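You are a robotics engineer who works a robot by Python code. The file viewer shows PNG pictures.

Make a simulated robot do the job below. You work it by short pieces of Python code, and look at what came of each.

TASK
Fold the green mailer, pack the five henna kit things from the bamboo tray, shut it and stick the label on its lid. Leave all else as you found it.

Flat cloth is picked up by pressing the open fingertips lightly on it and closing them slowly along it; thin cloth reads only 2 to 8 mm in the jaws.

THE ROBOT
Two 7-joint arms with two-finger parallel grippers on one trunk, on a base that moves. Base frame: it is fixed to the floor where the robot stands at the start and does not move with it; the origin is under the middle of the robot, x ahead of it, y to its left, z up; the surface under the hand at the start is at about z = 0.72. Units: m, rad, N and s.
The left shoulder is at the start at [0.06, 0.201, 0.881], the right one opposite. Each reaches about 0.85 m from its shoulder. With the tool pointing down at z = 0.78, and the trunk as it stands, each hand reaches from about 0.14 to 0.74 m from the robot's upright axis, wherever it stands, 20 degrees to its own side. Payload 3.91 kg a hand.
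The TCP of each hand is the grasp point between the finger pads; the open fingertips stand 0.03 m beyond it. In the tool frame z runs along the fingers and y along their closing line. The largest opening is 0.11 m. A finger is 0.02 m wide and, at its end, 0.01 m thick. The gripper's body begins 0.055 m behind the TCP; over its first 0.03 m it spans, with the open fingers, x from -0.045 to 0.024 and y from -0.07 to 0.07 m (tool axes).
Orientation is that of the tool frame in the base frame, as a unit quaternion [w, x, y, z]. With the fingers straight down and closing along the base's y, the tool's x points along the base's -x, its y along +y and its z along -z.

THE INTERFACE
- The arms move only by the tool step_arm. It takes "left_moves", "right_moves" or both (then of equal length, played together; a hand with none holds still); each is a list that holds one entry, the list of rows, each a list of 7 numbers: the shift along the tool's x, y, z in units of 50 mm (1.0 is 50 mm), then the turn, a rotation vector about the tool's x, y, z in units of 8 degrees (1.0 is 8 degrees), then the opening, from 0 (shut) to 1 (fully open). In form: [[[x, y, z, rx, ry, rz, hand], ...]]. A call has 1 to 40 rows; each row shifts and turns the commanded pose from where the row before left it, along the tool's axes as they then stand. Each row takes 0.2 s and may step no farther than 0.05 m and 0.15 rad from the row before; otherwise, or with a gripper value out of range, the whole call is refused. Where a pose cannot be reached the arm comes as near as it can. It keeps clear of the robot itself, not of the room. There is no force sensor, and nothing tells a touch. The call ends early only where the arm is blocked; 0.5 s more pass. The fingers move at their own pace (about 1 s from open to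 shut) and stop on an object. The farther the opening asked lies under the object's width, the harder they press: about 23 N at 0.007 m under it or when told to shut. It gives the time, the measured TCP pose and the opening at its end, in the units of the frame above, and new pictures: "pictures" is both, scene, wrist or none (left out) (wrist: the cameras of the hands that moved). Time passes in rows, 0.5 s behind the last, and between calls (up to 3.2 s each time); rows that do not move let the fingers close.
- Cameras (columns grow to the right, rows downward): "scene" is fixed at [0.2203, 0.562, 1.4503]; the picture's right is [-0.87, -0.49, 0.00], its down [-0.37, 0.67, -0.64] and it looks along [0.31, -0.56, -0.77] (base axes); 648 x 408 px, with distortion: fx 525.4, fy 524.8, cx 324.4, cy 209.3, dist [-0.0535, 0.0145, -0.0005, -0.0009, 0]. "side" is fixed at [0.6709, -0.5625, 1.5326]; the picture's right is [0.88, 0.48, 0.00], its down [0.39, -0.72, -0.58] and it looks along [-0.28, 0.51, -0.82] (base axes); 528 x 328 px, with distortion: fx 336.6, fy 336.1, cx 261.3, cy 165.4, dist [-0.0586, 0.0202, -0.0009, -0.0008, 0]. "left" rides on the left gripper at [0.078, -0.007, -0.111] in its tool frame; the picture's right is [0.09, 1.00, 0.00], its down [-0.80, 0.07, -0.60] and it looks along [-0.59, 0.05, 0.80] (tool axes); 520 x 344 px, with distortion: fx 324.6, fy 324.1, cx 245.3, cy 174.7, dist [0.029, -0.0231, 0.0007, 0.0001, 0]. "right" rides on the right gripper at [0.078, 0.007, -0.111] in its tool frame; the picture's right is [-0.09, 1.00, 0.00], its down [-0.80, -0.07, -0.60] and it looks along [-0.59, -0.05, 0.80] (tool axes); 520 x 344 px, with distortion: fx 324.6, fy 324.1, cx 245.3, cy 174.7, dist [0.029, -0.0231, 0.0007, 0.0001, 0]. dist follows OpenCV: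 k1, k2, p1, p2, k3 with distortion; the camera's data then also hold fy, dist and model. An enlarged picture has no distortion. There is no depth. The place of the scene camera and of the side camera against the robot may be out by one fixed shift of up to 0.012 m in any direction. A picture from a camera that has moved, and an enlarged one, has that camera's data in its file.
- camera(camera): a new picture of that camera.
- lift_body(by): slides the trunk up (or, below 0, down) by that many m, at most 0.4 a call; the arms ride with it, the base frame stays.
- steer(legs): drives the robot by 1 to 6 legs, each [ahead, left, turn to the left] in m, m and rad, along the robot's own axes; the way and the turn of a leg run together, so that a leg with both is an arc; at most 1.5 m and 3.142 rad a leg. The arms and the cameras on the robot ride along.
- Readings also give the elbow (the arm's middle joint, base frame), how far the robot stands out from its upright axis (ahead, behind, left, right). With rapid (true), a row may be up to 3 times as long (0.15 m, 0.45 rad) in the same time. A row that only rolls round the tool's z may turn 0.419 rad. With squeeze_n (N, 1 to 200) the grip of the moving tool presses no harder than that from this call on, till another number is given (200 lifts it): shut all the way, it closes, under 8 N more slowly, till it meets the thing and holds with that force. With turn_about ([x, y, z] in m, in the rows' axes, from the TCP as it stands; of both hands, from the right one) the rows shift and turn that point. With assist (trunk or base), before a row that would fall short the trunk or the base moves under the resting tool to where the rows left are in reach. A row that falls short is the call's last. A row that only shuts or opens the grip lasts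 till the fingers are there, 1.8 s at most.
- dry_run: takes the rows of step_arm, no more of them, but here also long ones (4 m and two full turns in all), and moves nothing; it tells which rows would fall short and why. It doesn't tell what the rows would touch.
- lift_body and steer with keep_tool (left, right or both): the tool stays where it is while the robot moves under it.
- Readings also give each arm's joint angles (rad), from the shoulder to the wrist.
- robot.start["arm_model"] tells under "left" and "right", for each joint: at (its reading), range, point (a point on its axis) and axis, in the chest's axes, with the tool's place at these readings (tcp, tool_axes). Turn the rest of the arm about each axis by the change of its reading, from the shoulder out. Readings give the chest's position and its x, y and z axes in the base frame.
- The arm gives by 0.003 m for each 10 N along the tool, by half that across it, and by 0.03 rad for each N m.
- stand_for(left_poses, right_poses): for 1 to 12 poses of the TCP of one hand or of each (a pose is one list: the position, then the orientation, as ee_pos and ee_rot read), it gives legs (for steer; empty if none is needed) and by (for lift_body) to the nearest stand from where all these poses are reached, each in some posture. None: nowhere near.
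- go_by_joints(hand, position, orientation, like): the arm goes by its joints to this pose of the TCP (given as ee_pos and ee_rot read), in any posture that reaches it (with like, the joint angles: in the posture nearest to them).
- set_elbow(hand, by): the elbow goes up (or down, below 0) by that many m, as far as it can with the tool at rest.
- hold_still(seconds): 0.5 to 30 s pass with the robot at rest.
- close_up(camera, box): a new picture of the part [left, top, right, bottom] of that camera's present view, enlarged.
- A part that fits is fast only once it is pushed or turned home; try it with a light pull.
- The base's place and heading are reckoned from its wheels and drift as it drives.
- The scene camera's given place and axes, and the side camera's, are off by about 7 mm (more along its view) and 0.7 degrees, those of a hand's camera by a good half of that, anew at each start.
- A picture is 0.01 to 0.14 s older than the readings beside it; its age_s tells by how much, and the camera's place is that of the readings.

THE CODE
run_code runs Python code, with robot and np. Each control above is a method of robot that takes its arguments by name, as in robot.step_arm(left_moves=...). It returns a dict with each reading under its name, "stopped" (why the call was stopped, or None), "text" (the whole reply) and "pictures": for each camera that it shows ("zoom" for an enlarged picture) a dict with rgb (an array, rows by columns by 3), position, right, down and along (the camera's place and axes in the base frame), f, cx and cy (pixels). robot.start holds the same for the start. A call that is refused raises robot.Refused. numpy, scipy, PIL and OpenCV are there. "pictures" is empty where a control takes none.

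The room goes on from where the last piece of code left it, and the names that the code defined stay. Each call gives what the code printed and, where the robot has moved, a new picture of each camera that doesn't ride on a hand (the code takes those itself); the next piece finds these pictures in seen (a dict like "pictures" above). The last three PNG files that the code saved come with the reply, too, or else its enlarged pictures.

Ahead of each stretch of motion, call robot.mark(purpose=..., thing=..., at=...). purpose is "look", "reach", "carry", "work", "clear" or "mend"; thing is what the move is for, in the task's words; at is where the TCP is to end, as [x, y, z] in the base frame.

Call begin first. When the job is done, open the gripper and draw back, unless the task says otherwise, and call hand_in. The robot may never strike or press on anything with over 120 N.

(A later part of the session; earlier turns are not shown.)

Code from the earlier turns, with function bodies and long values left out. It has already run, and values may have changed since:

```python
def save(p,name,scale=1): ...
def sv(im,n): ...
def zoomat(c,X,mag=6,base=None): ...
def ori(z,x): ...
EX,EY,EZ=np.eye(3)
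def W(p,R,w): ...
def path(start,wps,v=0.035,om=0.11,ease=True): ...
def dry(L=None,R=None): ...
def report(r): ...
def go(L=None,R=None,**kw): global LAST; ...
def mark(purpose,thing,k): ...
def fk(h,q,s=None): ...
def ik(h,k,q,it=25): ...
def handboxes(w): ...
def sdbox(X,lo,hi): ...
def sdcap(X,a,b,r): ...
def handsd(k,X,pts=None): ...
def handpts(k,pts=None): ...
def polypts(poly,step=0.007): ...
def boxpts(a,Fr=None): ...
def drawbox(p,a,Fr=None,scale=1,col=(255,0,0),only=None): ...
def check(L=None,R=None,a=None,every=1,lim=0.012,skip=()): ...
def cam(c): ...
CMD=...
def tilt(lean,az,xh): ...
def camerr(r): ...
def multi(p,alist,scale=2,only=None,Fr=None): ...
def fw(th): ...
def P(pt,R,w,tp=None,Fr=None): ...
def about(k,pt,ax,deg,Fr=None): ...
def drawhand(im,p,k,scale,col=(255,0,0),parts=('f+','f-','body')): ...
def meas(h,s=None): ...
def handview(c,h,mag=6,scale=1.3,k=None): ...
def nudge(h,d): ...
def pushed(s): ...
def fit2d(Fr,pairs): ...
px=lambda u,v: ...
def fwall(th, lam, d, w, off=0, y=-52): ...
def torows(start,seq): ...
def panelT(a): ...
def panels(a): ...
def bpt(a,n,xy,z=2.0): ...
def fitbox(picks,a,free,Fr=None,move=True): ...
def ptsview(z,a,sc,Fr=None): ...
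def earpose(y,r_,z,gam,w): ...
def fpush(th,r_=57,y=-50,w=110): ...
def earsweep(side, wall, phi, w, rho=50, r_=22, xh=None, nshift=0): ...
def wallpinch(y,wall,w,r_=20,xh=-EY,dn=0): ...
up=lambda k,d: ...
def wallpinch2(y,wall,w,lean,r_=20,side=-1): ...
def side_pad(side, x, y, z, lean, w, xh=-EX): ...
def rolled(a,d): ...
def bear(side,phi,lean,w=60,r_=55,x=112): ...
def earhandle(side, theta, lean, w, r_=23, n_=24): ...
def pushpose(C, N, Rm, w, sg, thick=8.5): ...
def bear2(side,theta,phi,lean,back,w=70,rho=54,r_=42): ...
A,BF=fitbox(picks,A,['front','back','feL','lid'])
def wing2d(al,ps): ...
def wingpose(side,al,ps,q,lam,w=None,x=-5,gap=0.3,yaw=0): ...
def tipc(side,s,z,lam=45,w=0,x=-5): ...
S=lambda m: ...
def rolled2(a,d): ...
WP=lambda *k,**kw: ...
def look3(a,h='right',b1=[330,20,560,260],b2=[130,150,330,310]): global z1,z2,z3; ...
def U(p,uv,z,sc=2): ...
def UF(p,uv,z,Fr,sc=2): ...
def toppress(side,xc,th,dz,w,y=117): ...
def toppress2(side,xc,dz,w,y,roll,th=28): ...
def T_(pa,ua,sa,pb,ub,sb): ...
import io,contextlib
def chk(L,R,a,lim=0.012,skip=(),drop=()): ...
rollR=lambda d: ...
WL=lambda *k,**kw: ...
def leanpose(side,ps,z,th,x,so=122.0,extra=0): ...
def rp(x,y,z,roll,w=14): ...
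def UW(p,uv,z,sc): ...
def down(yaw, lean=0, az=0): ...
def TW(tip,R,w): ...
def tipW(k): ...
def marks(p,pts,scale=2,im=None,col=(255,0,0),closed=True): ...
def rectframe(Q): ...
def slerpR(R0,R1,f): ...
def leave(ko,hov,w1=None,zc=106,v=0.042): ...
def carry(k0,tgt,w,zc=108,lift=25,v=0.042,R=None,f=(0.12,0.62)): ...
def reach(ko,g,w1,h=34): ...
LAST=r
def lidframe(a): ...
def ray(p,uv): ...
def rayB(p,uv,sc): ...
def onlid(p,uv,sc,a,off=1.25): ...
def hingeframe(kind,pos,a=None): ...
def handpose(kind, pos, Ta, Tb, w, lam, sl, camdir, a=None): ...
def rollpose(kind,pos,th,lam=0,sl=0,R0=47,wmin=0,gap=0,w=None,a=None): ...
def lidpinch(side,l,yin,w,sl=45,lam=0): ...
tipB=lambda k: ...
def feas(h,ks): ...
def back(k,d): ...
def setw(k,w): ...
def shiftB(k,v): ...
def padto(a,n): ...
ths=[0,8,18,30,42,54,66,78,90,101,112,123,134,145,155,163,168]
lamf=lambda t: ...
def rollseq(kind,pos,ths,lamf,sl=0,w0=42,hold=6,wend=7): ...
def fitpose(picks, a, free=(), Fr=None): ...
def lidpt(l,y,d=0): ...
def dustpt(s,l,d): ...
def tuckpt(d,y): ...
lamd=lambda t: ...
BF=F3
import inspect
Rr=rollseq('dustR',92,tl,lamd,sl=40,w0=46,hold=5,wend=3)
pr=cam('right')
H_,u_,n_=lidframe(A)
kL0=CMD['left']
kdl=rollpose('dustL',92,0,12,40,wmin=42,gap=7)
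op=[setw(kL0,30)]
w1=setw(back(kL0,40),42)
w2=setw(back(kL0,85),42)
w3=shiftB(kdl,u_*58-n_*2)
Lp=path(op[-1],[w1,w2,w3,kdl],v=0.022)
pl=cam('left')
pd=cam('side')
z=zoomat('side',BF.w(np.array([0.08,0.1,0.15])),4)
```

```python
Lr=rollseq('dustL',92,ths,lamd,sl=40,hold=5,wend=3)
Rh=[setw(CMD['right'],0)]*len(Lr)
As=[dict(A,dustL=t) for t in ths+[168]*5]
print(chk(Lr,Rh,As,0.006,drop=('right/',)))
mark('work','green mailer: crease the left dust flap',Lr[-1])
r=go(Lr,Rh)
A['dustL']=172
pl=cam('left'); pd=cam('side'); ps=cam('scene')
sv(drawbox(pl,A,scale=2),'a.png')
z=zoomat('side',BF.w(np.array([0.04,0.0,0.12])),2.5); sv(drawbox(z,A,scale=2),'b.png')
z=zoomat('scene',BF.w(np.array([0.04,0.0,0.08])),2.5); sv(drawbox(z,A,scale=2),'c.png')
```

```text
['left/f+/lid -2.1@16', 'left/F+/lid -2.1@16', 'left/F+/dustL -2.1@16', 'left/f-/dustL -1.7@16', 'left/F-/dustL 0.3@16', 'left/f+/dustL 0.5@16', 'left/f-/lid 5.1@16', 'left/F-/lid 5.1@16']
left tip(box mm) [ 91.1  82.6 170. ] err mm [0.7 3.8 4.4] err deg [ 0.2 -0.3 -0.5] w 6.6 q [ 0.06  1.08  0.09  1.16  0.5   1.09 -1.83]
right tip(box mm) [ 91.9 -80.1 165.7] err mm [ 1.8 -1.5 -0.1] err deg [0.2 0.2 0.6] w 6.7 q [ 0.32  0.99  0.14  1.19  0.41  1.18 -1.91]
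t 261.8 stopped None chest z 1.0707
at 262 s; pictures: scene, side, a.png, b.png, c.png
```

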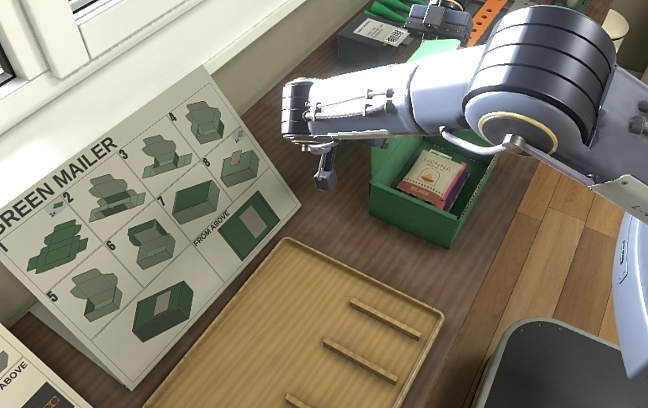

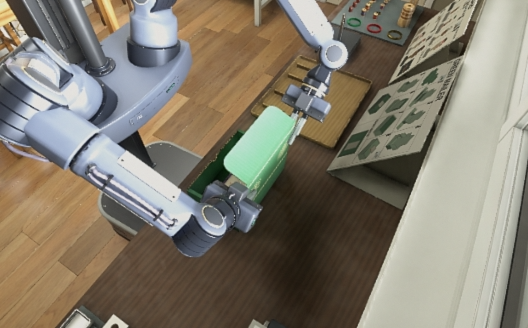

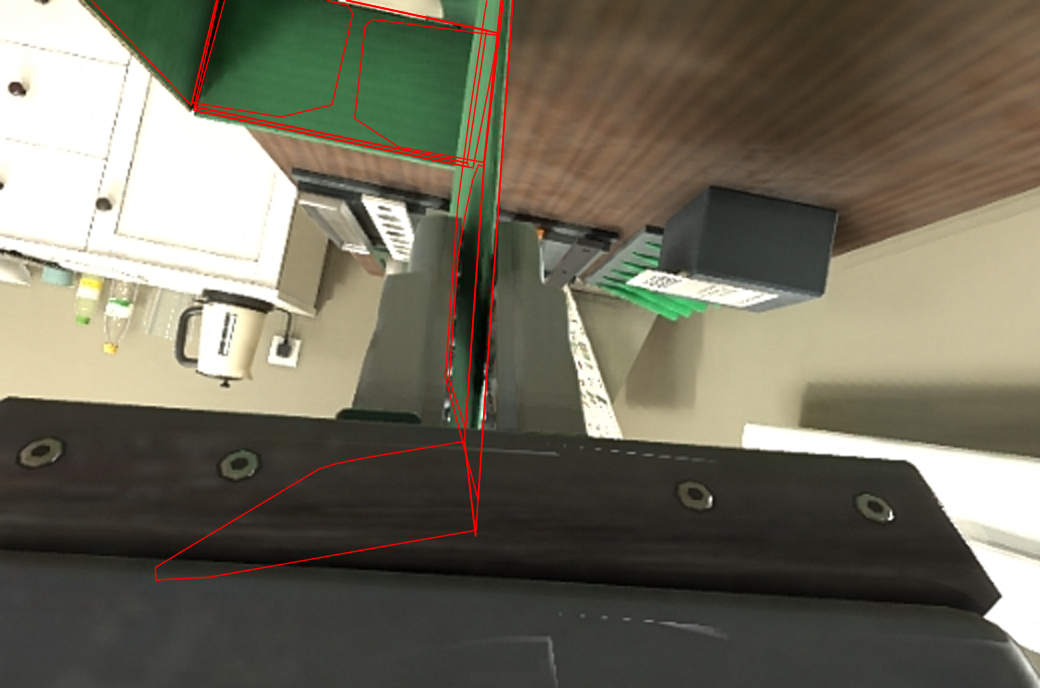

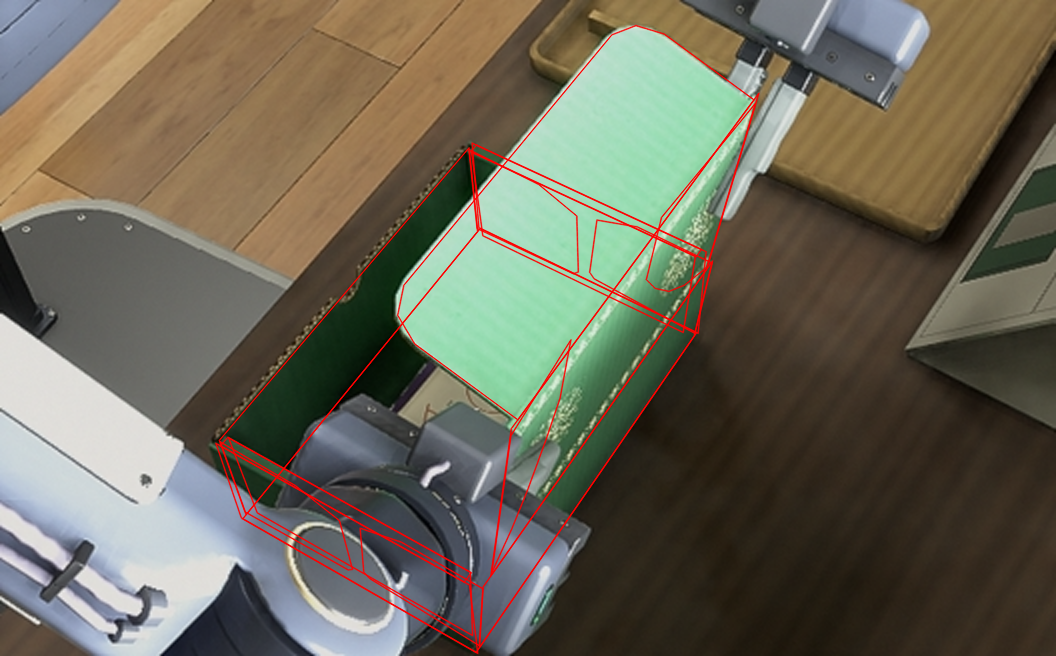

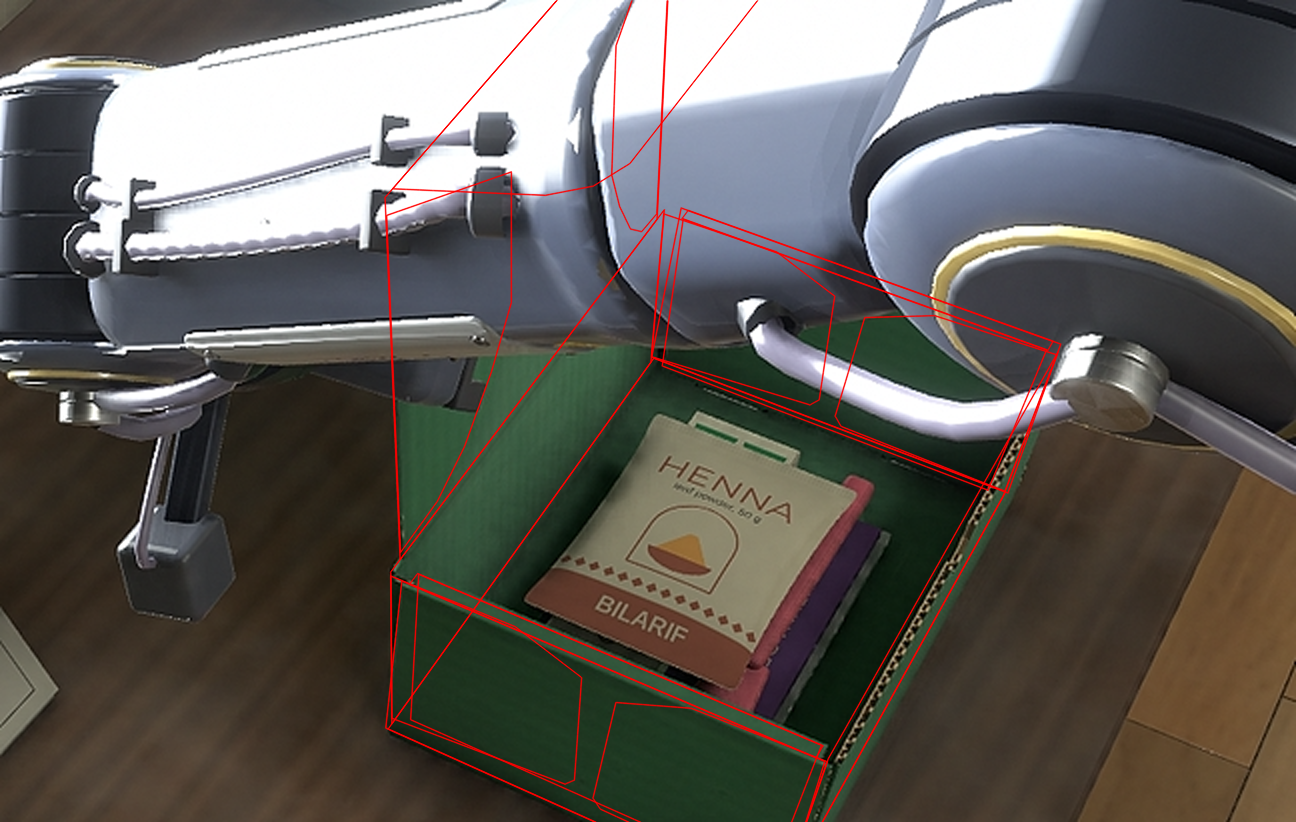

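```python
from scipy.spatial.transform import Rotation as Rot_
def meas(h):
    q=LAST[h+'_ee_rot']; return (np.array(LAST[h+'_ee_pos']),Rot_.from_quat([q[1],q[2],q[3],q[0]]).as_matrix(),LAST[h+'_width'])
H0,u0,n0=lidframe(A); print(H0)
def swingA(f): return dict(A,back=85+3*f,lid=-1.8+(50+1.8)*f)
def swing(h,f):
    a=swingA(f); H1,_,_=lidframe(a); m=meas(h); c=CMD[h]; d=(a['back']+a['lid'])-(A['back']+A['lid'])
    k=shiftB(about((m[0],c[1],0.0),H0,(0,-1,0),d),H1-H0)
    return (k[0]+(c[0]-m[0]),k[1],0.0)
fs=[0.04,0.13,0.26,0.40,0.54,0.68,0.81,0.92,0.98,1.0]
Ls=[swing('left',f) for f in fs]; Rs=[swing('right',f) for f in fs]
print(tipB(Ls[-1]),tipB(Rs[-1]))
check(Ls,Rs,[swingA(f) for f in fs],1,0.02)
A2=swingA(1)
print(tipB(rollpose('dustR',92,168,0,40,w=3,a=A2)),tipB(rollpose('dustL',92,168,0,40,w=3,a=A2)))
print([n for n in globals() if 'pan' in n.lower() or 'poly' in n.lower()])
```

```text
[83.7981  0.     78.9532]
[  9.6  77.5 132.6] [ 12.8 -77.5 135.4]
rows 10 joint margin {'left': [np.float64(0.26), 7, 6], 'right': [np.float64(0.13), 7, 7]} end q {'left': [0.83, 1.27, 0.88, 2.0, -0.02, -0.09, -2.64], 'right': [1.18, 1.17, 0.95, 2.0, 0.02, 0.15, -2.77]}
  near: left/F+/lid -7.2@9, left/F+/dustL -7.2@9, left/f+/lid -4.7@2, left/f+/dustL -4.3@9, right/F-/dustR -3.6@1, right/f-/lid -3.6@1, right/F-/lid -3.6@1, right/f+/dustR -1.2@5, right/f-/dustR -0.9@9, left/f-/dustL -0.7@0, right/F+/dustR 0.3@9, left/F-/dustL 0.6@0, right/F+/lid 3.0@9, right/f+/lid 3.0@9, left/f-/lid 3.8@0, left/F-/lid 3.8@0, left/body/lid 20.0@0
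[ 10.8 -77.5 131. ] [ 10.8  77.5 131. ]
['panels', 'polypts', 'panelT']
at 262 s; pictures: none, as the robot has not moved
```

```python
d=dry(Ls,Rs); print(d if isinstance(d,str) else (d['text'] if d else None))
am=robot.start['arm_model']
for h in ('left','right'):
    print(h,[np.round(j['range'],2).tolist() for j in (am[h]['joints'] if 'joints' in am[h] else am[h])] if True else '')
for n in range(1,11): 
    f=io.StringIO()
    with contextlib.redirect_stdout(f): check(Ls[:n],Rs[:n],A,1,0.0)
    print(f.getvalue().split('\n')[0].split('end q')[1])
print(LAST['left_elbow'],LAST['right_elbow'],LAST['stands out'])
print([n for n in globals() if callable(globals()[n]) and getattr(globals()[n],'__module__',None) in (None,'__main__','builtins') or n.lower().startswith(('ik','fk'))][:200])
```

```text
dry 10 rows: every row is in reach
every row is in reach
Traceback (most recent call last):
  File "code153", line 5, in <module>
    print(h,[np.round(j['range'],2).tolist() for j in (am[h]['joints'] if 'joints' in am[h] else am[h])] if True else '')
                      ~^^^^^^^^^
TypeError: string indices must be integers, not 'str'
at 262 s; pictures: scene, side
```

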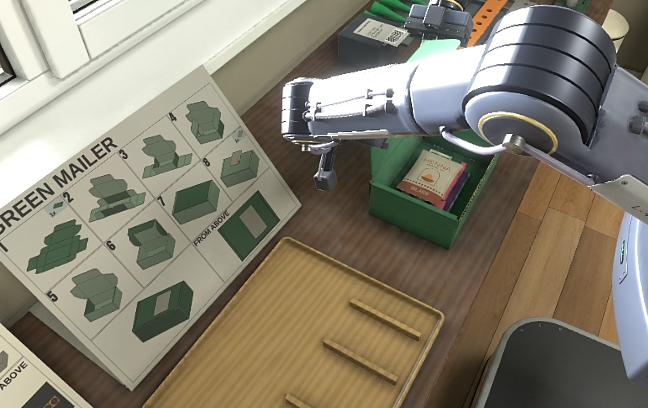

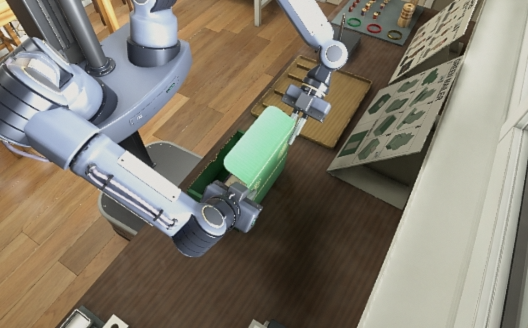

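```python
print({k:(v if k in('range','at') else '...') for k,v in am['left'].items()})
for n in range(1,11): 
    f=io.StringIO()
    with contextlib.redirect_stdout(f): check(Ls[:n],Rs[:n],A,1,0.0)
    print(f.getvalue().split('\n')[0].split('end q')[1])
print(LAST['left_elbow'],LAST['right_elbow'],LAST['stands out'])
import types
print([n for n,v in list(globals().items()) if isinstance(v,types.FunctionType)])
print(np.round(np.array(am['left']['axis']),2)); print(np.round(np.array(am['left']['point']),3))
```

```text
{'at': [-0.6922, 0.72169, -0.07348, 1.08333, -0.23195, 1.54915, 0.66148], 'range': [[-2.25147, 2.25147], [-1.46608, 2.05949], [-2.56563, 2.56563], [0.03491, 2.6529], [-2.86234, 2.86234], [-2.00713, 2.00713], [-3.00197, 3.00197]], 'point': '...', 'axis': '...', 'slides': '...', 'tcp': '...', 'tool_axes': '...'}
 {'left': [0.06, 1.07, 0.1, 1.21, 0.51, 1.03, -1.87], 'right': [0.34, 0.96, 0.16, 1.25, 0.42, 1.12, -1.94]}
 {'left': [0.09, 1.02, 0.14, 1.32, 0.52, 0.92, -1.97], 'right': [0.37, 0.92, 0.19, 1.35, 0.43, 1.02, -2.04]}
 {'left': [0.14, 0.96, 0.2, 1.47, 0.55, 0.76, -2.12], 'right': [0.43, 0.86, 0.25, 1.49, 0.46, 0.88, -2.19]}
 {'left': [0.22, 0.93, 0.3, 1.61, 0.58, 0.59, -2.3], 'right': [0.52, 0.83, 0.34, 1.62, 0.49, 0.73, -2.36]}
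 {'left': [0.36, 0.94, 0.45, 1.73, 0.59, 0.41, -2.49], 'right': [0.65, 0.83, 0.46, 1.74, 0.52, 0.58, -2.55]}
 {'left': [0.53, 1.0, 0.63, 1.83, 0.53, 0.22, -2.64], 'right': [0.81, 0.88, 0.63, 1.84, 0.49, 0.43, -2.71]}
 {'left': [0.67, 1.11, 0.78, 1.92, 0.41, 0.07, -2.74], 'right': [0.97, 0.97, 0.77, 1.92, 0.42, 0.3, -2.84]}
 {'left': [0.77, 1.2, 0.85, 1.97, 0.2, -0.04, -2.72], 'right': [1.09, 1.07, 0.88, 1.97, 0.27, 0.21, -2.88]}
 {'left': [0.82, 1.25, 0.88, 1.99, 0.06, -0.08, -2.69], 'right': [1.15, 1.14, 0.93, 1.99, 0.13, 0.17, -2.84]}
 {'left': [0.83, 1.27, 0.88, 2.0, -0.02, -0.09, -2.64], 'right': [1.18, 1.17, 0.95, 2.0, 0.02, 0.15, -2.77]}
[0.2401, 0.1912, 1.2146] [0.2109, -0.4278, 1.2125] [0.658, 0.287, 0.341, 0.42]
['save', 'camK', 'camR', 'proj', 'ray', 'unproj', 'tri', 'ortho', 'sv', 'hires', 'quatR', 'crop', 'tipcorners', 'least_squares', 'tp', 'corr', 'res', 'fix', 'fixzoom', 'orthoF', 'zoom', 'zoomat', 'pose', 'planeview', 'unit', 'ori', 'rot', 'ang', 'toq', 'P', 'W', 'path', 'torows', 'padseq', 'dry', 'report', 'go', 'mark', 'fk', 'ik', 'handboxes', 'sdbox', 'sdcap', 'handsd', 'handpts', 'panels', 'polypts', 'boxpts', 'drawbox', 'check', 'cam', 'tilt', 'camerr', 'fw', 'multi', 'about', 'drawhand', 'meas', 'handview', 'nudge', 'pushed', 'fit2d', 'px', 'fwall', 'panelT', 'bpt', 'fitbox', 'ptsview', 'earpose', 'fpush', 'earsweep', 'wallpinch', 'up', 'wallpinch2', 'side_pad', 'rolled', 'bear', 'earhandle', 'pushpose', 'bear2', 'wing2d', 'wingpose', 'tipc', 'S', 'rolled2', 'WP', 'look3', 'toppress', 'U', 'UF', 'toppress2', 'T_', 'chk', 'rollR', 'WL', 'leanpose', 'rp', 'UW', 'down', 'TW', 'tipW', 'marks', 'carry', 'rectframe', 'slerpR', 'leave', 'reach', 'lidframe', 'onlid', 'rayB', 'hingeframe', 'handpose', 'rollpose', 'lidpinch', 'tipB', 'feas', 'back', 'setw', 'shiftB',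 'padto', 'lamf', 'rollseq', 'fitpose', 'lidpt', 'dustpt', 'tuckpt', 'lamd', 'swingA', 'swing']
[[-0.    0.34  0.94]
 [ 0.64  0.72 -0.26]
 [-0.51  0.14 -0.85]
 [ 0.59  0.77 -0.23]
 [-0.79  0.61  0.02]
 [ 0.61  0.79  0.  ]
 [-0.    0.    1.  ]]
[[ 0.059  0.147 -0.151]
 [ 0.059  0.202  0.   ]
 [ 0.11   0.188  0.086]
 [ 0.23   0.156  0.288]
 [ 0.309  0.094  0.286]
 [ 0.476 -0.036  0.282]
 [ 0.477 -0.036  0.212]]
at 262 s; pictures: none, as the robot has not moved
```

```python
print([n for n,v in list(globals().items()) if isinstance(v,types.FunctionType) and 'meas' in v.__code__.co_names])
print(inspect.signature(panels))
pp=panels(dict(A,back=90,lid=0,dustL=0))
print(type(pp), list(pp.keys()) if isinstance(pp,dict) else len(pp))
print(np.round(np.array(pp['dustL'][0] if isinstance(pp['dustL'],tuple) else pp['dustL']),4))
print(np.round(np.array(pp['tuck'][0] if isinstance(pp['tuck'],tuple) else pp['tuck']),4))
```

```text
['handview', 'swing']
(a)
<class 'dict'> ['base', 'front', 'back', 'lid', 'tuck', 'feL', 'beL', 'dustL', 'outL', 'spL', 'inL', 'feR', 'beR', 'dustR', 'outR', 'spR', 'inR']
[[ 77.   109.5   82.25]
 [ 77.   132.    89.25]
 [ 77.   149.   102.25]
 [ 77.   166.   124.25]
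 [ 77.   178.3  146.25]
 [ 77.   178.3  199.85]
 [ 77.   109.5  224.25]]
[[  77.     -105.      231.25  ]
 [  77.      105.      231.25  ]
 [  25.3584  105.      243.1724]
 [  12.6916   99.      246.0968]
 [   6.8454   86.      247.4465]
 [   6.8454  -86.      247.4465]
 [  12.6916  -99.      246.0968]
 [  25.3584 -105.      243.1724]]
at 262 s; pictures: none, as the robot has not moved
```

```python
def swingA(f): return dict(A,back=85+3*f,lid=-1.8+(41+1.8)*f)
fs=[0.05,0.16,0.31,0.47,0.63,0.78,0.90,0.97,1.0]
Ls=[swing('left',f) for f in fs]; Rs=[swing('right',f) for f in fs]
print(chk(Ls,Rs,[swingA(f) for f in fs],0.02,drop=('/lid','/dust')))
dry(Ls,Rs)
mark('work','green mailer: swing the lid half down, dust flaps held in',Rs[-1])
A2=swingA(1)
r=go(Ls,Rs); A=A2
pl=cam('left'); pr=cam('right')
zd=zoomat('side',BF.w(np.array([0.0,0.0,0.10])),2.5); sv(drawbox(zd,A,scale=2),'b.png')
zs=zoomat('scene',BF.w(np.array([0.0,0.0,0.08])),2.5); sv(drawbox(zs,A,scale=2),'c.png')
sv(drawbox(pr,A,scale=2),'a.png')
```

```text
[]
dry 9 rows: every row is in reach
left tip(box mm) [ 20.6  82.9 148.2] err mm [1.6 4.2 4.7] err deg [ 0.3 -0.5 -0.2] w 6.7 q [ 0.7   1.1   0.79  1.94  0.54  0.06 -2.91]
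right tip(box mm) [ 22.5 -81.5 145.6] err mm [ 0.8 -2.7  0.2] err deg [-0.9  0.   0.2] w 6.7 q [ 0.98  0.96  0.78  1.93  0.43  0.28 -2.88]
t 264.0 stopped None chest z 1.0696
at 264 s; pictures: scene, side, b.png, c.png, a.png
```

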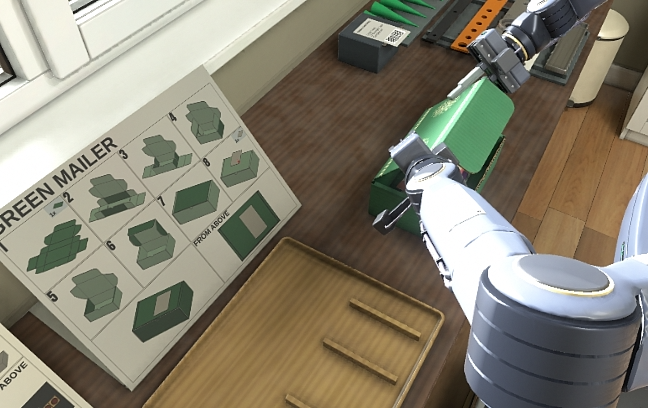

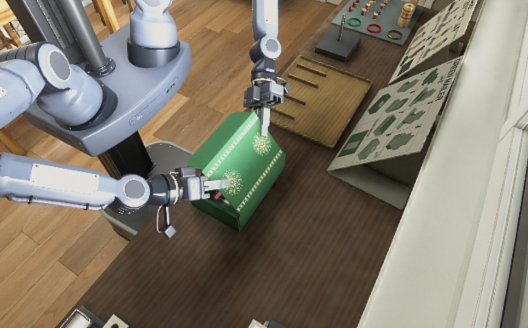

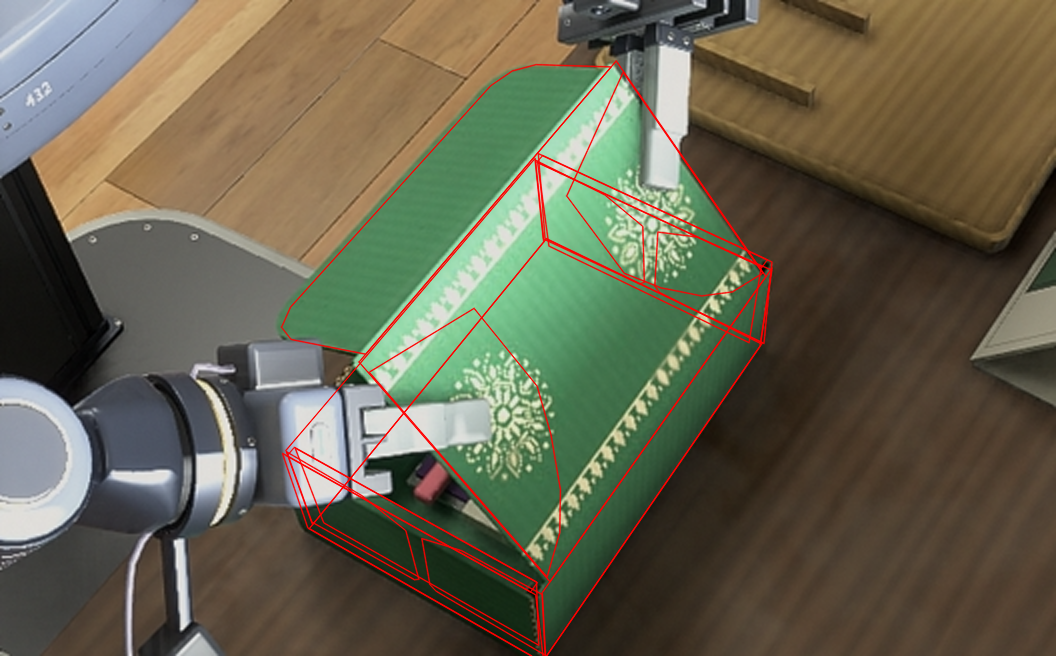

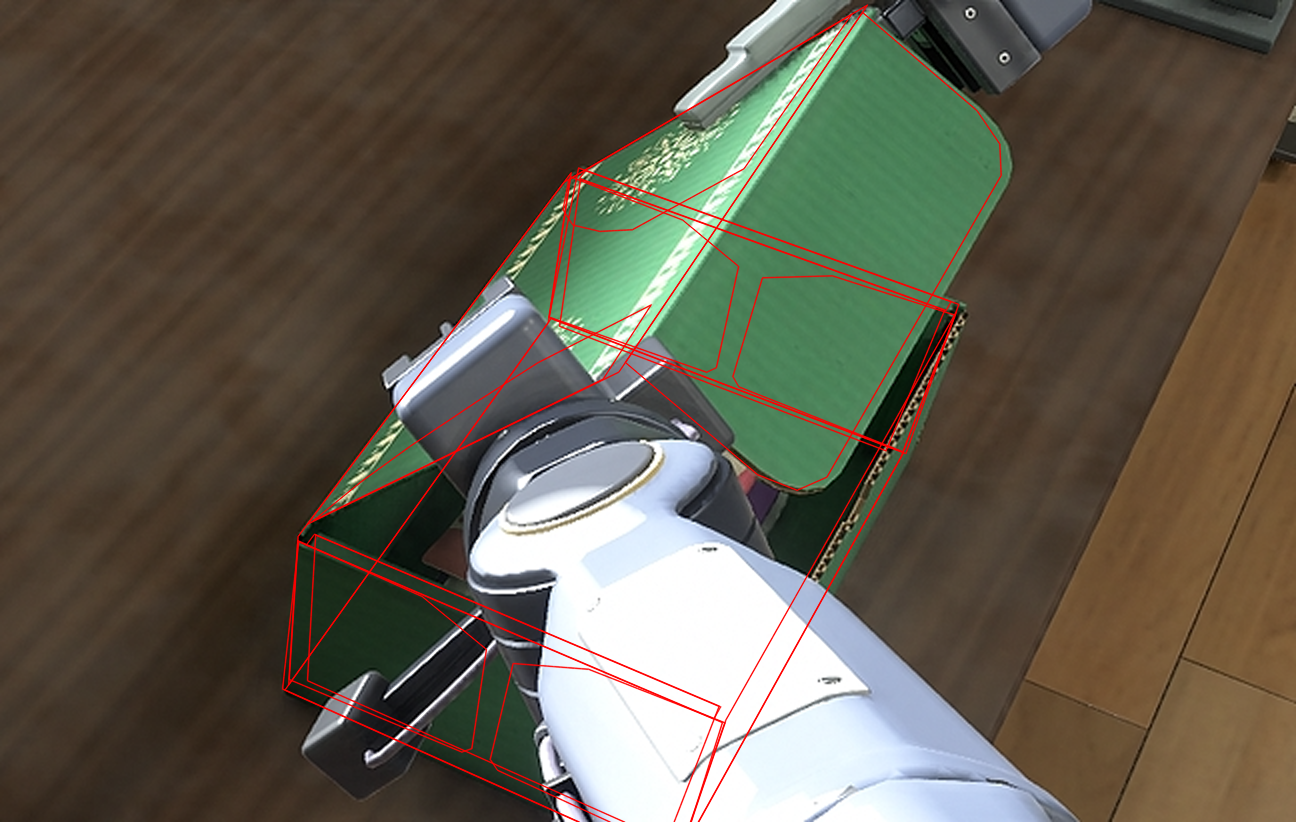

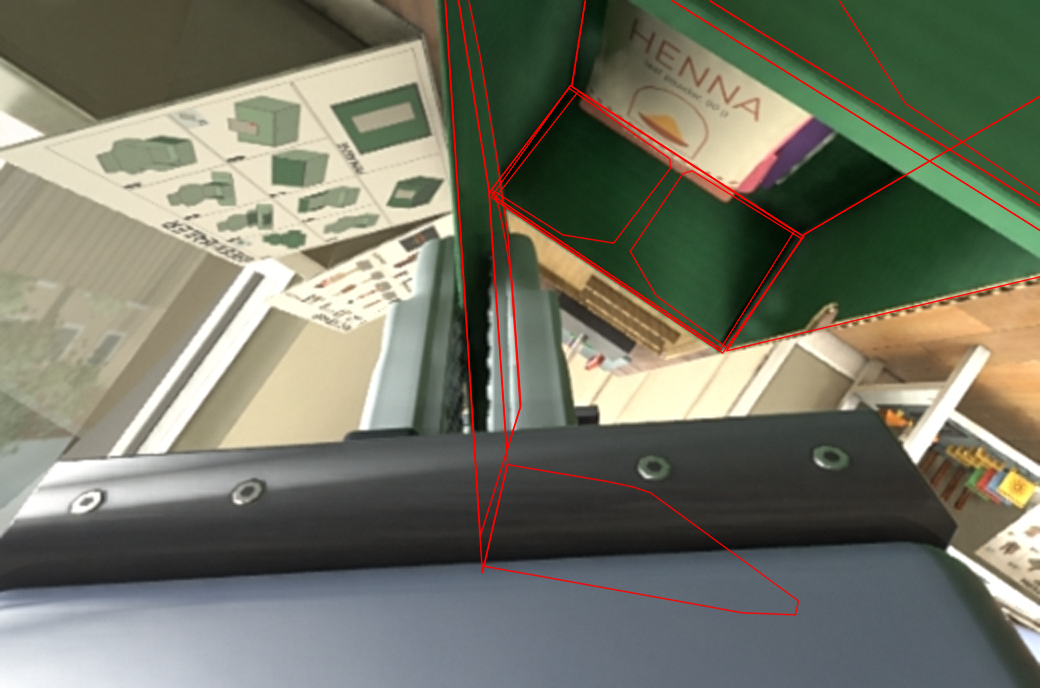

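```python
z1=zoomat('side',BF.w(np.array([0.0,-0.11,0.12])),5); z2=zoomat('scene',BF.w(np.array([-0.04,-0.1,0.14])),5); z3=zoomat('scene',BF.w(np.array([0.06,0.11,0.06])),5)
sv(drawbox(z1,A,scale=2,only=['lid','tuck','outR','front','back']),'a.png'); sv(drawbox(z2,A,scale=2,only=['lid','tuck','outR','front']),'b.png'); sv(drawbox(z3,A,scale=2,only=['lid','outL','back']),'c.png')
```

```text
at 264 s; pictures: a.png, b.png, c.png
```

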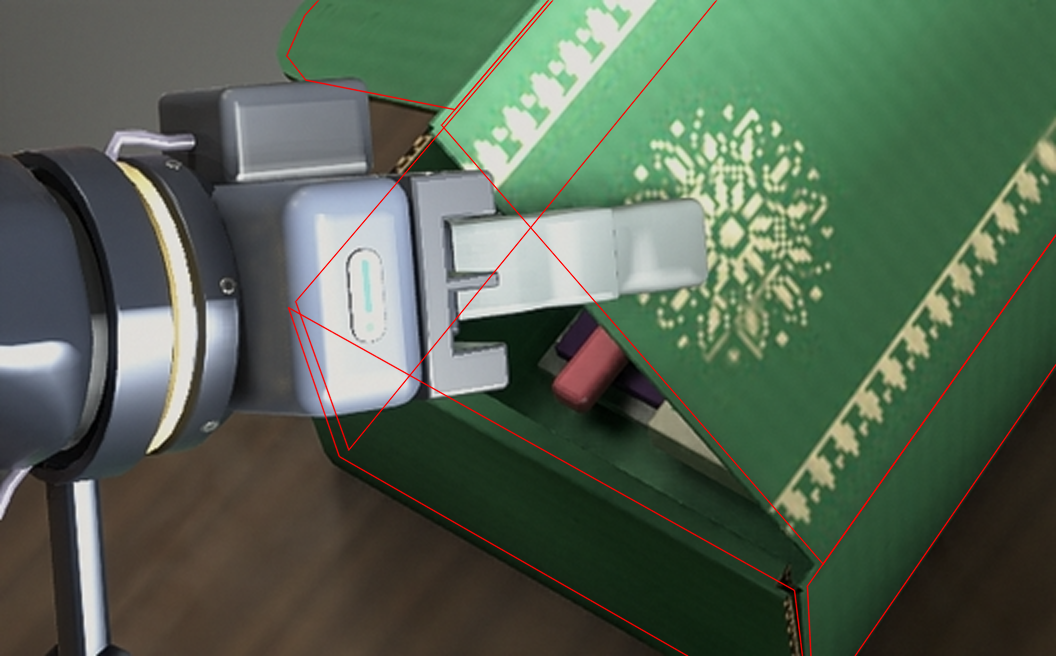

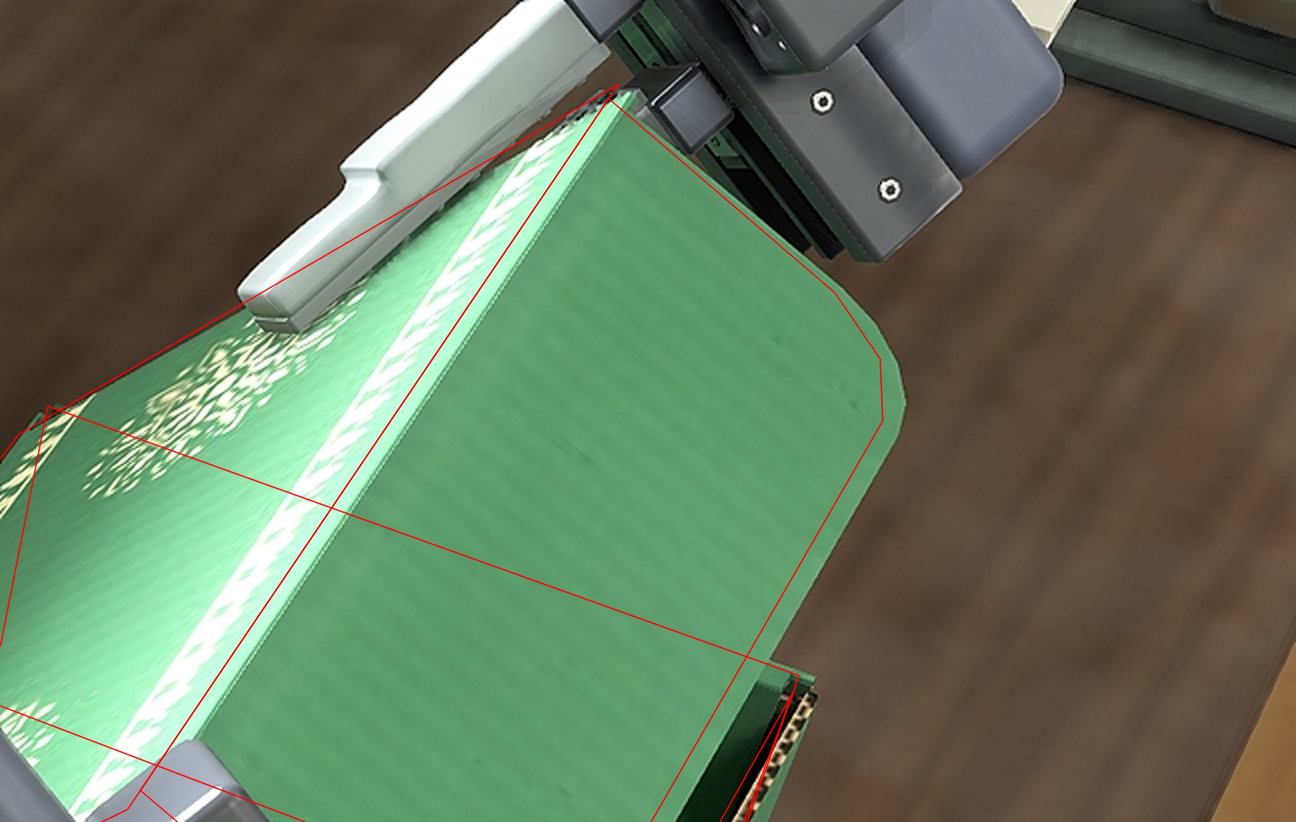

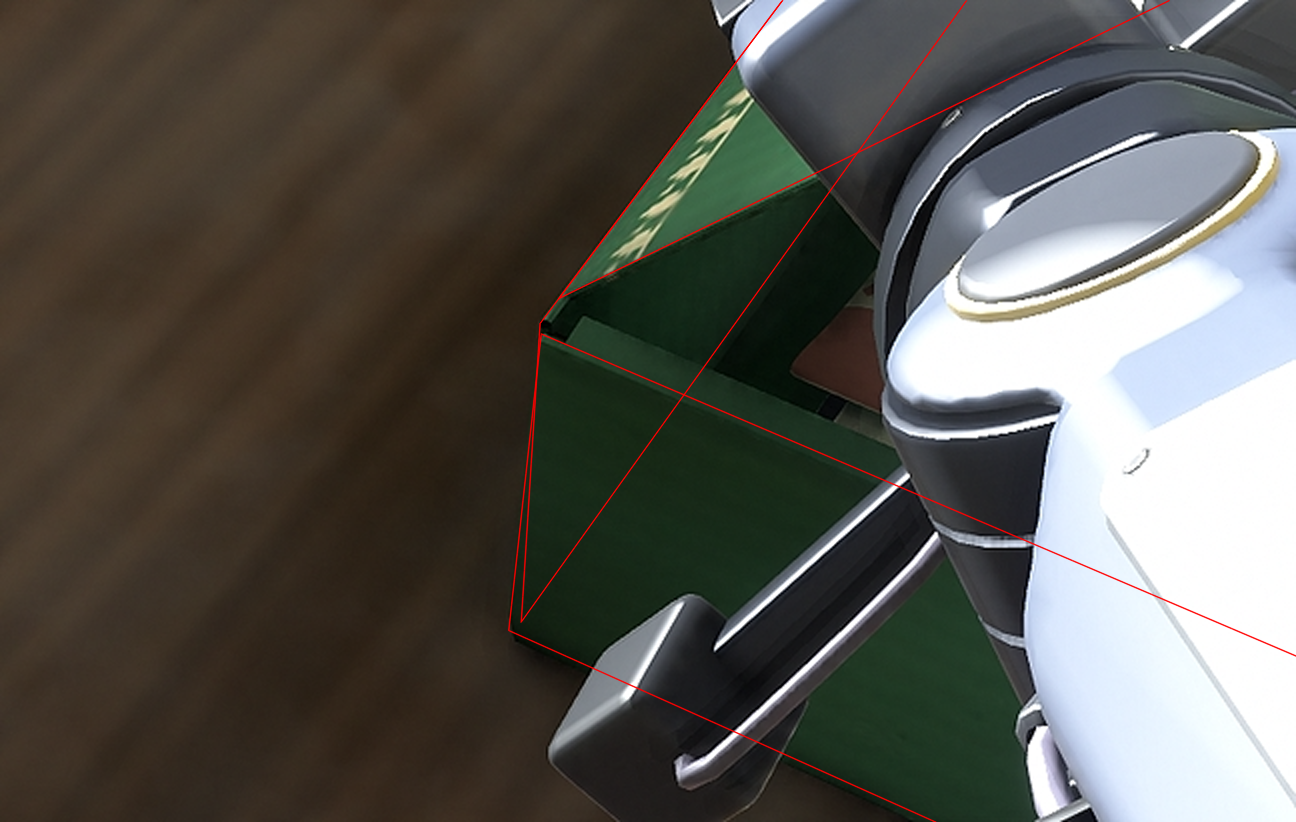

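```python
picks=[(z1,2,lidpt(152.5,-110.5,-0.5),(432,126)),(z1,2,(-78,-121.2,1),(334,458)),(z2,2,lidpt(152.5,-110.5,-0.5),(630,90)),(z2,2,(-78.7,-121.5,79.5),(816,680)),
       (z3,2,(78,121.2,1),(512,635)),(zd,2,lidpt(152.5,110.5,-0.5),(616,62)),(z3,2,lidpt(1,110.5,-0.5),(562,297)),(z1,2,lidpt(1,-110.5,-0.5),(812,563))]
F2,A3=fitpose(picks,A,free=('back','lid'))
print(F2.o,np.degrees(F2.a),A3['back'],A3['lid'])
```

```text
[-1.67 -0.18 -0.2  -0.76  1.46] [-1.3 -2.8 -4.1 -2.2  1.  -1.9 -2.3 -1.7 -0.1  0.5 -3.  -2.9 -1.1 -2.6  3.2 -1.1]
[ 0.3647 -0.1415  0.718 ] -2.5075133588110674 87.23570845004188 42.45795540218145
at 264 s; pictures: none, as the robot has not moved
```

```python
BF=F2; A=A3
def straddle(a,tau,y=-25,s=38,tauF=112,w=None,gap=0.0,sl=None):
    # front finger's tip on the tuck (angle tau), hand along the bisector for tauF
    H,u,n=lidframe(a); C=H+152*u+y*EY
    def pt(t): t=np.radians(t); return C+s*(np.cos(t)*u+np.sin(t)*n)+1.25*(np.sin(t)*u-np.cos(t)*n)
    PL=C-s*u-(1.25+gap)*n; ch=PL-pt(tauF); w0=np.linalg.norm(ch); ch/=w0
    z=np.cross(EY,ch); z=z if z[2]<0 else -z
    w=w0 if w is None else w
    return P(pt(tau)+ch*w/2,ori(z,-EY),w)
def unroll(kind,side):
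    ks=[rollpose(kind,92,t,0,40,w=46) for t in (134,118,103,90)]
    ks.append(shiftB(ks[-1],side*EY*14)); return ks
kR0=CMD['right']; opR=[setw(kR0,46)]
ur=unroll('dustR',-1)
for k in opR+ur: print(tipB(k))
kS0=straddle(A,77,w=62); kS1=straddle(A,112,gap=1.0)
print(tipB(kS0),tipB(kS1),kS1[2],np.round(BF.R.T@kS1[1],2))
H_,u_,n_=lidframe(A)
v1=(shiftB(ur[-1],[-25,-22,50])[0],slerpR(ur[-1][1],kS0[1],0.25),0.05)
v1=TW(BF.w((tipB(ur[-1])+[-12,-20,48])/1000),slerpR(ur[-1][1],kS0[1],0.2),54)
v2=TW(BF.w(np.array([-24,-112,226])/1000),slerpR(ur[-1][1],kS0[1],0.6),62)
v3=TW(BF.w(np.array([-22,-45,222])/1000),kS0[1],62)
kSa=back(kS0,14)
Rp=ur+path(ur[-1],[v1,v2,v3,kSa],v=0.028)
for k in Rp: print(tipB(k),round(k[2]*1000))
As=[dict(A,dustR=t) for t in padto([134,118,103,90],len(Rp))]
check(None,Rp,As,1,0.015)
```

```text
[ 24.3 -77.2 144.9]
[ 21.8 -89.  141.8]
[ 17.2 -97.8 138. ]
[  14.8 -107.3  136. ]
[  14.2 -115.9  135.5]
[  14.2 -129.9  135.5]
[-20.  -25.  183.2] [-12.9 -25.  165.8] 0.0454037358112477 [[-0.   -0.99  0.11]
 [-1.    0.   -0.  ]
 [ 0.   -0.11 -0.99]]
[ 21.8 -89.  141.8] 46
[ 17.2 -97.8 138. ] 46
[  14.8 -107.3  136. ] 46
[  14.2 -115.9  135.5] 46
[  14.2 -129.9  135.5] 46
[   9.6 -140.1  156.7] 50
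[   2.6 -149.7  182.4] 54
[  -4.6 -147.8  198.2] 56
[ -12.8 -138.3  212.8] 58
[ -20.1 -125.   223.1] 60
[ -24.1 -111.4  225.9] 62
[-24.8 -96.7 224.4] 62
[-24.1 -79.3 223.2] 62
[-22.9 -60.6 222.4] 62
[-21.9 -41.8 220.7] 62
[-21.4 -25.  197.2] 62
rows 16 joint margin {'left': [np.float64(0.2), 7, 15], 'right': [np.float64(0.18), 7, 0]} end q {'left': [0.7, 1.12, 0.8, 1.93, 0.43, 0.04, -2.8], 'right': [-0.26, 0.63, 0.12, 1.81, -0.61, 0.83, -0.74]}
  near: left/F+/lid -5.3@0, left/F+/dustL -5.3@0, left/f+/lid -4.6@0, left/f+/dustL -2.5@0, left/f-/dustL 0.8@0, left/F-/dustL 2.4@0, right/f+/dustR 2.7@3, left/F-/lid 5.1@0, left/f-/lid 5.3@0, right/f-/lid 7.8@3, right/f-/dustR 7.9@3, right/F-/lid 10.3@2, right/F-/dustR 10.8@2, right/F+/dustR 11.2@0
at 264 s; pictures: none, as the robot has not moved
```

```python
v1=TW(BF.w((tipB(ur[-1])+[-12,-8,48])/1000),slerpR(ur[-1][1],kS0[1],0.25),54)
v2=TW(BF.w(np.array([-22,-110,222])/1000),slerpR(ur[-1][1],kS0[1],0.68),62)
v3=TW(BF.w(np.array([-22,-48,216])/1000),kS0[1],62)
Rp=ur+path(ur[-1],[v1,v2,v3,kSa],v=0.028,om=0.135)
tk=[(77,62),(87,56),(97,51),(106,47),(111,45.4)]
Rt=[straddle(A,t,w=w) for t,w in tk]+[kS1]
As=[dict(A,dustR=t) for t in padto([134,118,103,90],len(Rp))]+[dict(A,dustR=90,tuck=t) for t in [77,87,97,106,111,112]]
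print(len(Rp),chk(None,Rp,As[:len(Rp)],0.012,drop=('left/F','left/f')))
print(chk(None,Rp+Rt,As,0.012,drop=('left/F','left/f')))
dry(None,opR+Rp+Rt)
mark('reach','green mailer: let the right dust flap in, go to the tuck flap',Rp[-1])
r=go(None,opR+Rp)
A['dustR']=90
pr=cam('right')
zd=zoomat('side',BF.w(np.array([0.0,-0.03,0.12])),3); sv(drawbox(zd,A,scale=2,only=['lid','tuck','outR','dustR','back']),'b.png')
zs=zoomat('scene',BF.w(np.array([-0.02,0.0,0.13])),3); sv(drawbox(zs,A,scale=2,only=['lid','tuck','outL','front']),'c.png')
sv(drawbox(pr,A,scale=2,only=['lid','tuck','dustR','front']),'a.png')
```

```text
15 ['right/f+/dustR 2.7@3', 'right/f-/lid 7.8@3', 'right/f-/dustR 7.9@3', 'right/F-/lid 10.3@2', 'right/F-/dustR 10.8@2', 'right/F+/dustR 11.2@0']
['right/f+/tuck 2.3@20', 'right/f+/dustR 2.7@3', 'right/f-/lid 3.4@18', 'right/f-/dustR 7.9@3', 'right/F-/lid 10.3@2', 'right/F-/dustR 10.8@2', 'right/F+/dustR 11.2@0']
dry 22 rows: every row is in reach
left tip(box mm) [ 21.5  78.5 147.9] err mm [ 1.4 -0.4  4.3] err deg [-0.1 -0.4 -0.5] w 6.7 q [ 0.7   1.11  0.79  1.93  0.54  0.05 -2.92]
right tip(box mm) [-20.7 -26.1 196.9] err mm [ 1.  -1.2 -1.7] err deg [0.2 0.4 0.2] w 61.9 q [-0.39  0.63 -0.06  1.81 -0.47  0.79 -0.86]
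t 268.8 stopped None chest z 1.0703
at 269 s; pictures: scene, side, b.png, c.png, a.png
```

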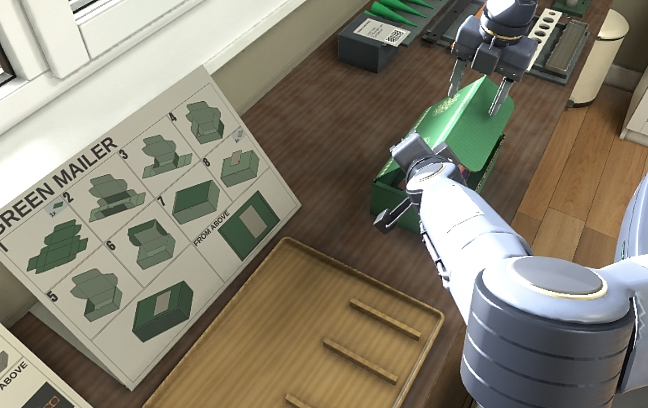

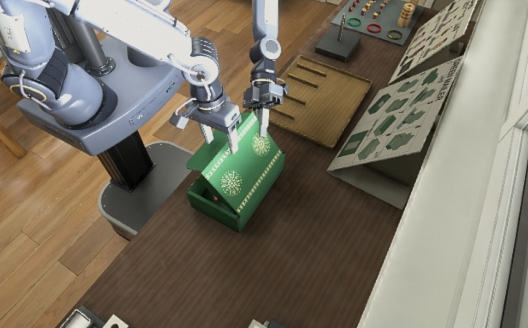

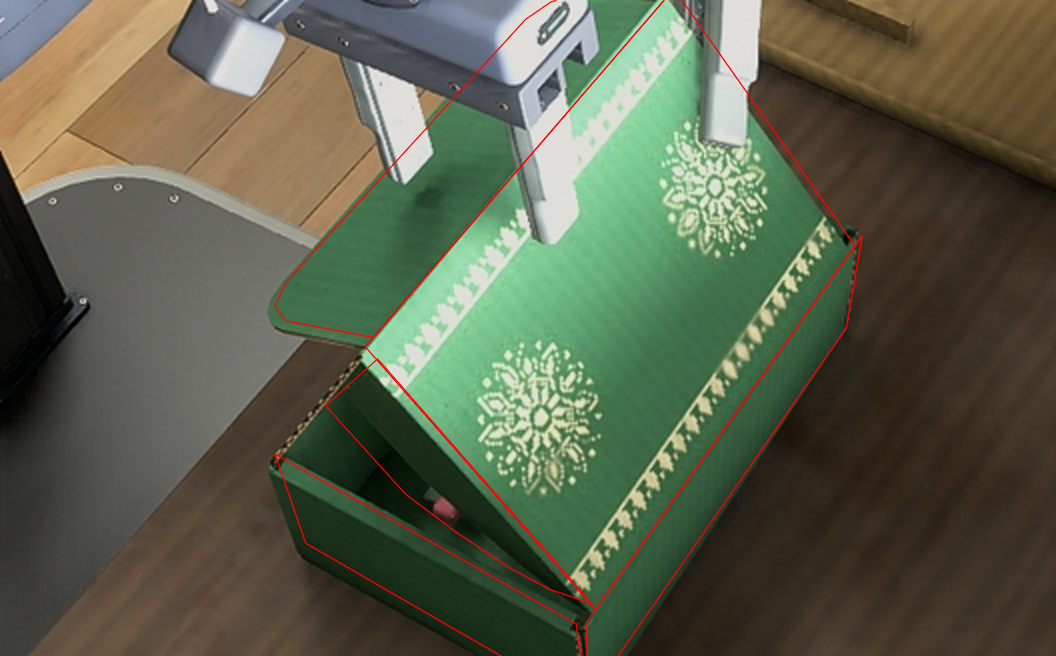

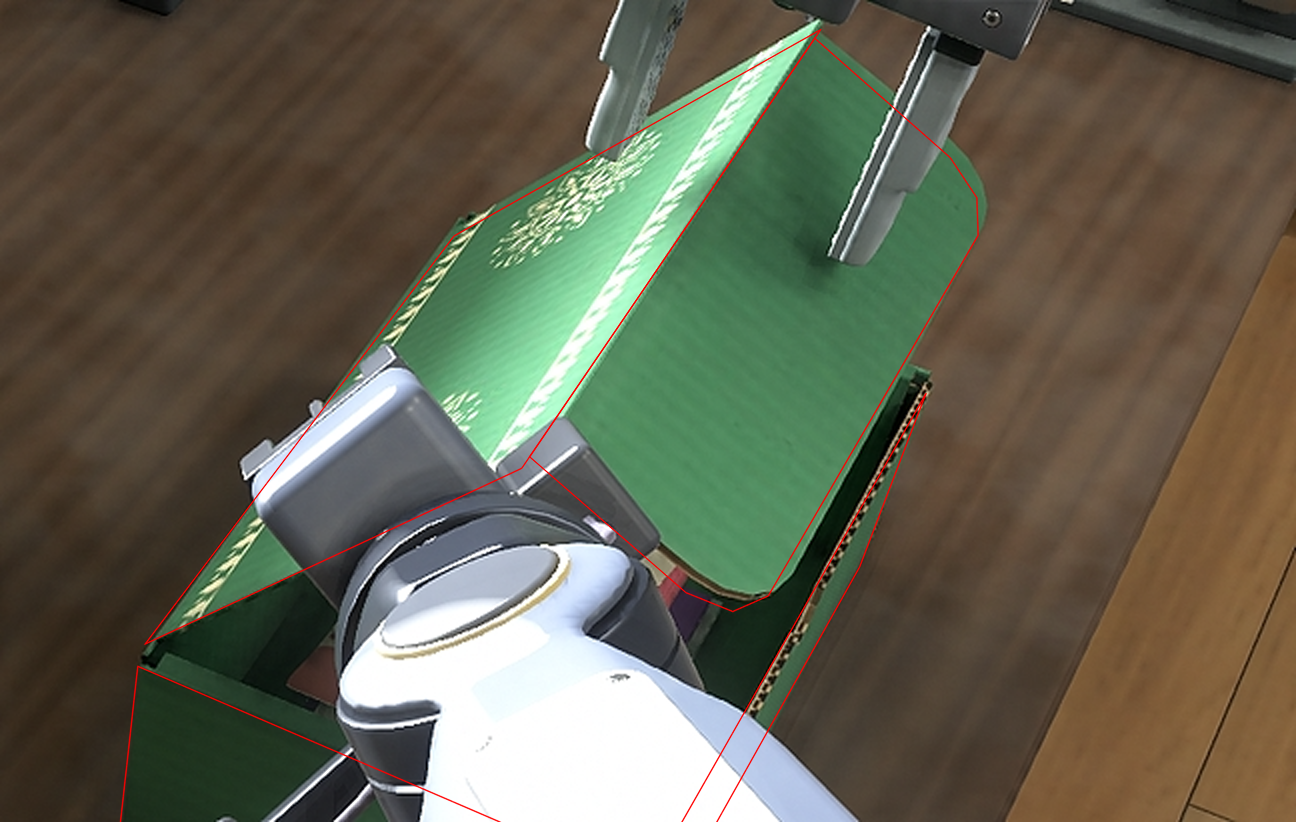

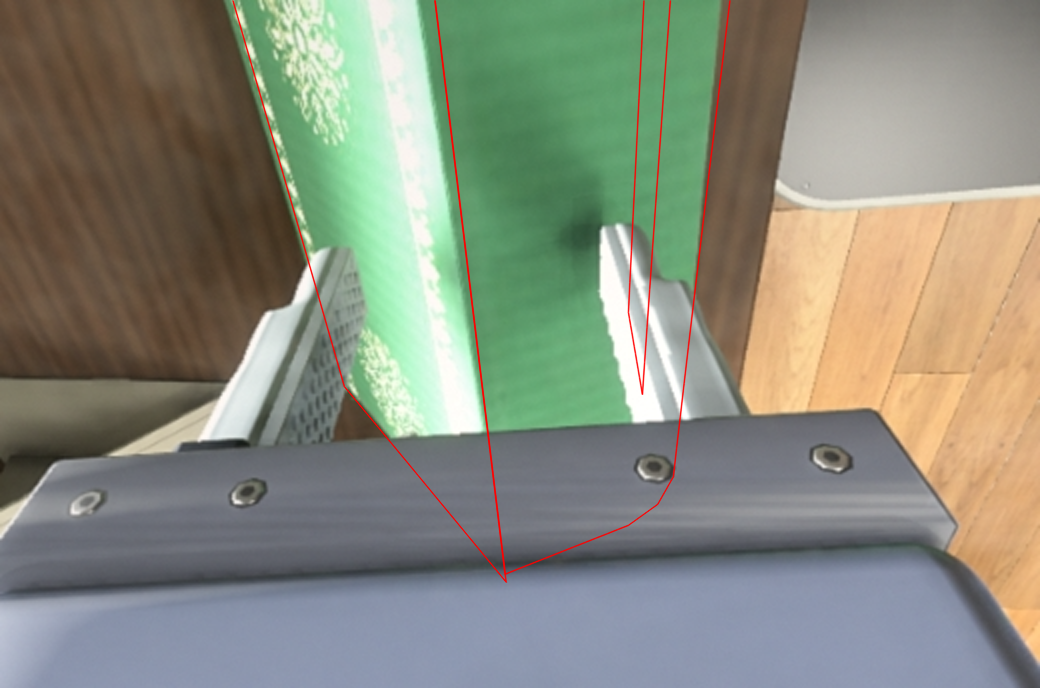

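```python
picks=[(zd,2,lidpt(152.5,-110.5,-0.5),(362,350)),(zd,2,(-78,-121.2,1),(301,560)),(zd,2,(-78.7,-121.5,79.5),(269,467)),(zs,2,lidpt(152.5,-110.5,-0.5),(822,20)),(zs,2,(-78.7,-121.5,79.5),(932,374)),
       (zs,2,lidpt(1,110.5,-0.5),(158,637)),(zd,2,lidpt(1,-110.5,-0.5),(590,610)),(zd,2,dustpt(-1,120.6,68.8),(347,392))]
F2,A3=fitpose(picks,dict(A,dustR=100),free=('back','lid','dustR'))
print(F2.o,np.degrees(F2.a),A3['back'],A3['lid'],A3['dustR'])
sv(drawbox(zd,A3,F2,scale=2,only=['lid','tuck','outR','dustR','back']),'b.png')
sv(drawbox(pr,A3,F2,scale=2,only=['lid','tuck']),'a.png')
```

```text
[-0.05 -3.57  0.97  0.59 -0.43  2.16] [-2.8  4.3 -0.6 -5.5 -1.2 -0.6  0.2 -1.2 -2.4 -2.  -2.2  3.4  2.6  3.3 -3.7 -3.7]
[ 0.3647 -0.1451  0.718 ] -1.5412130445794228 87.82411284282998 42.02413552313758 102.16384966988636
at 269 s; pictures: b.png, a.png
```

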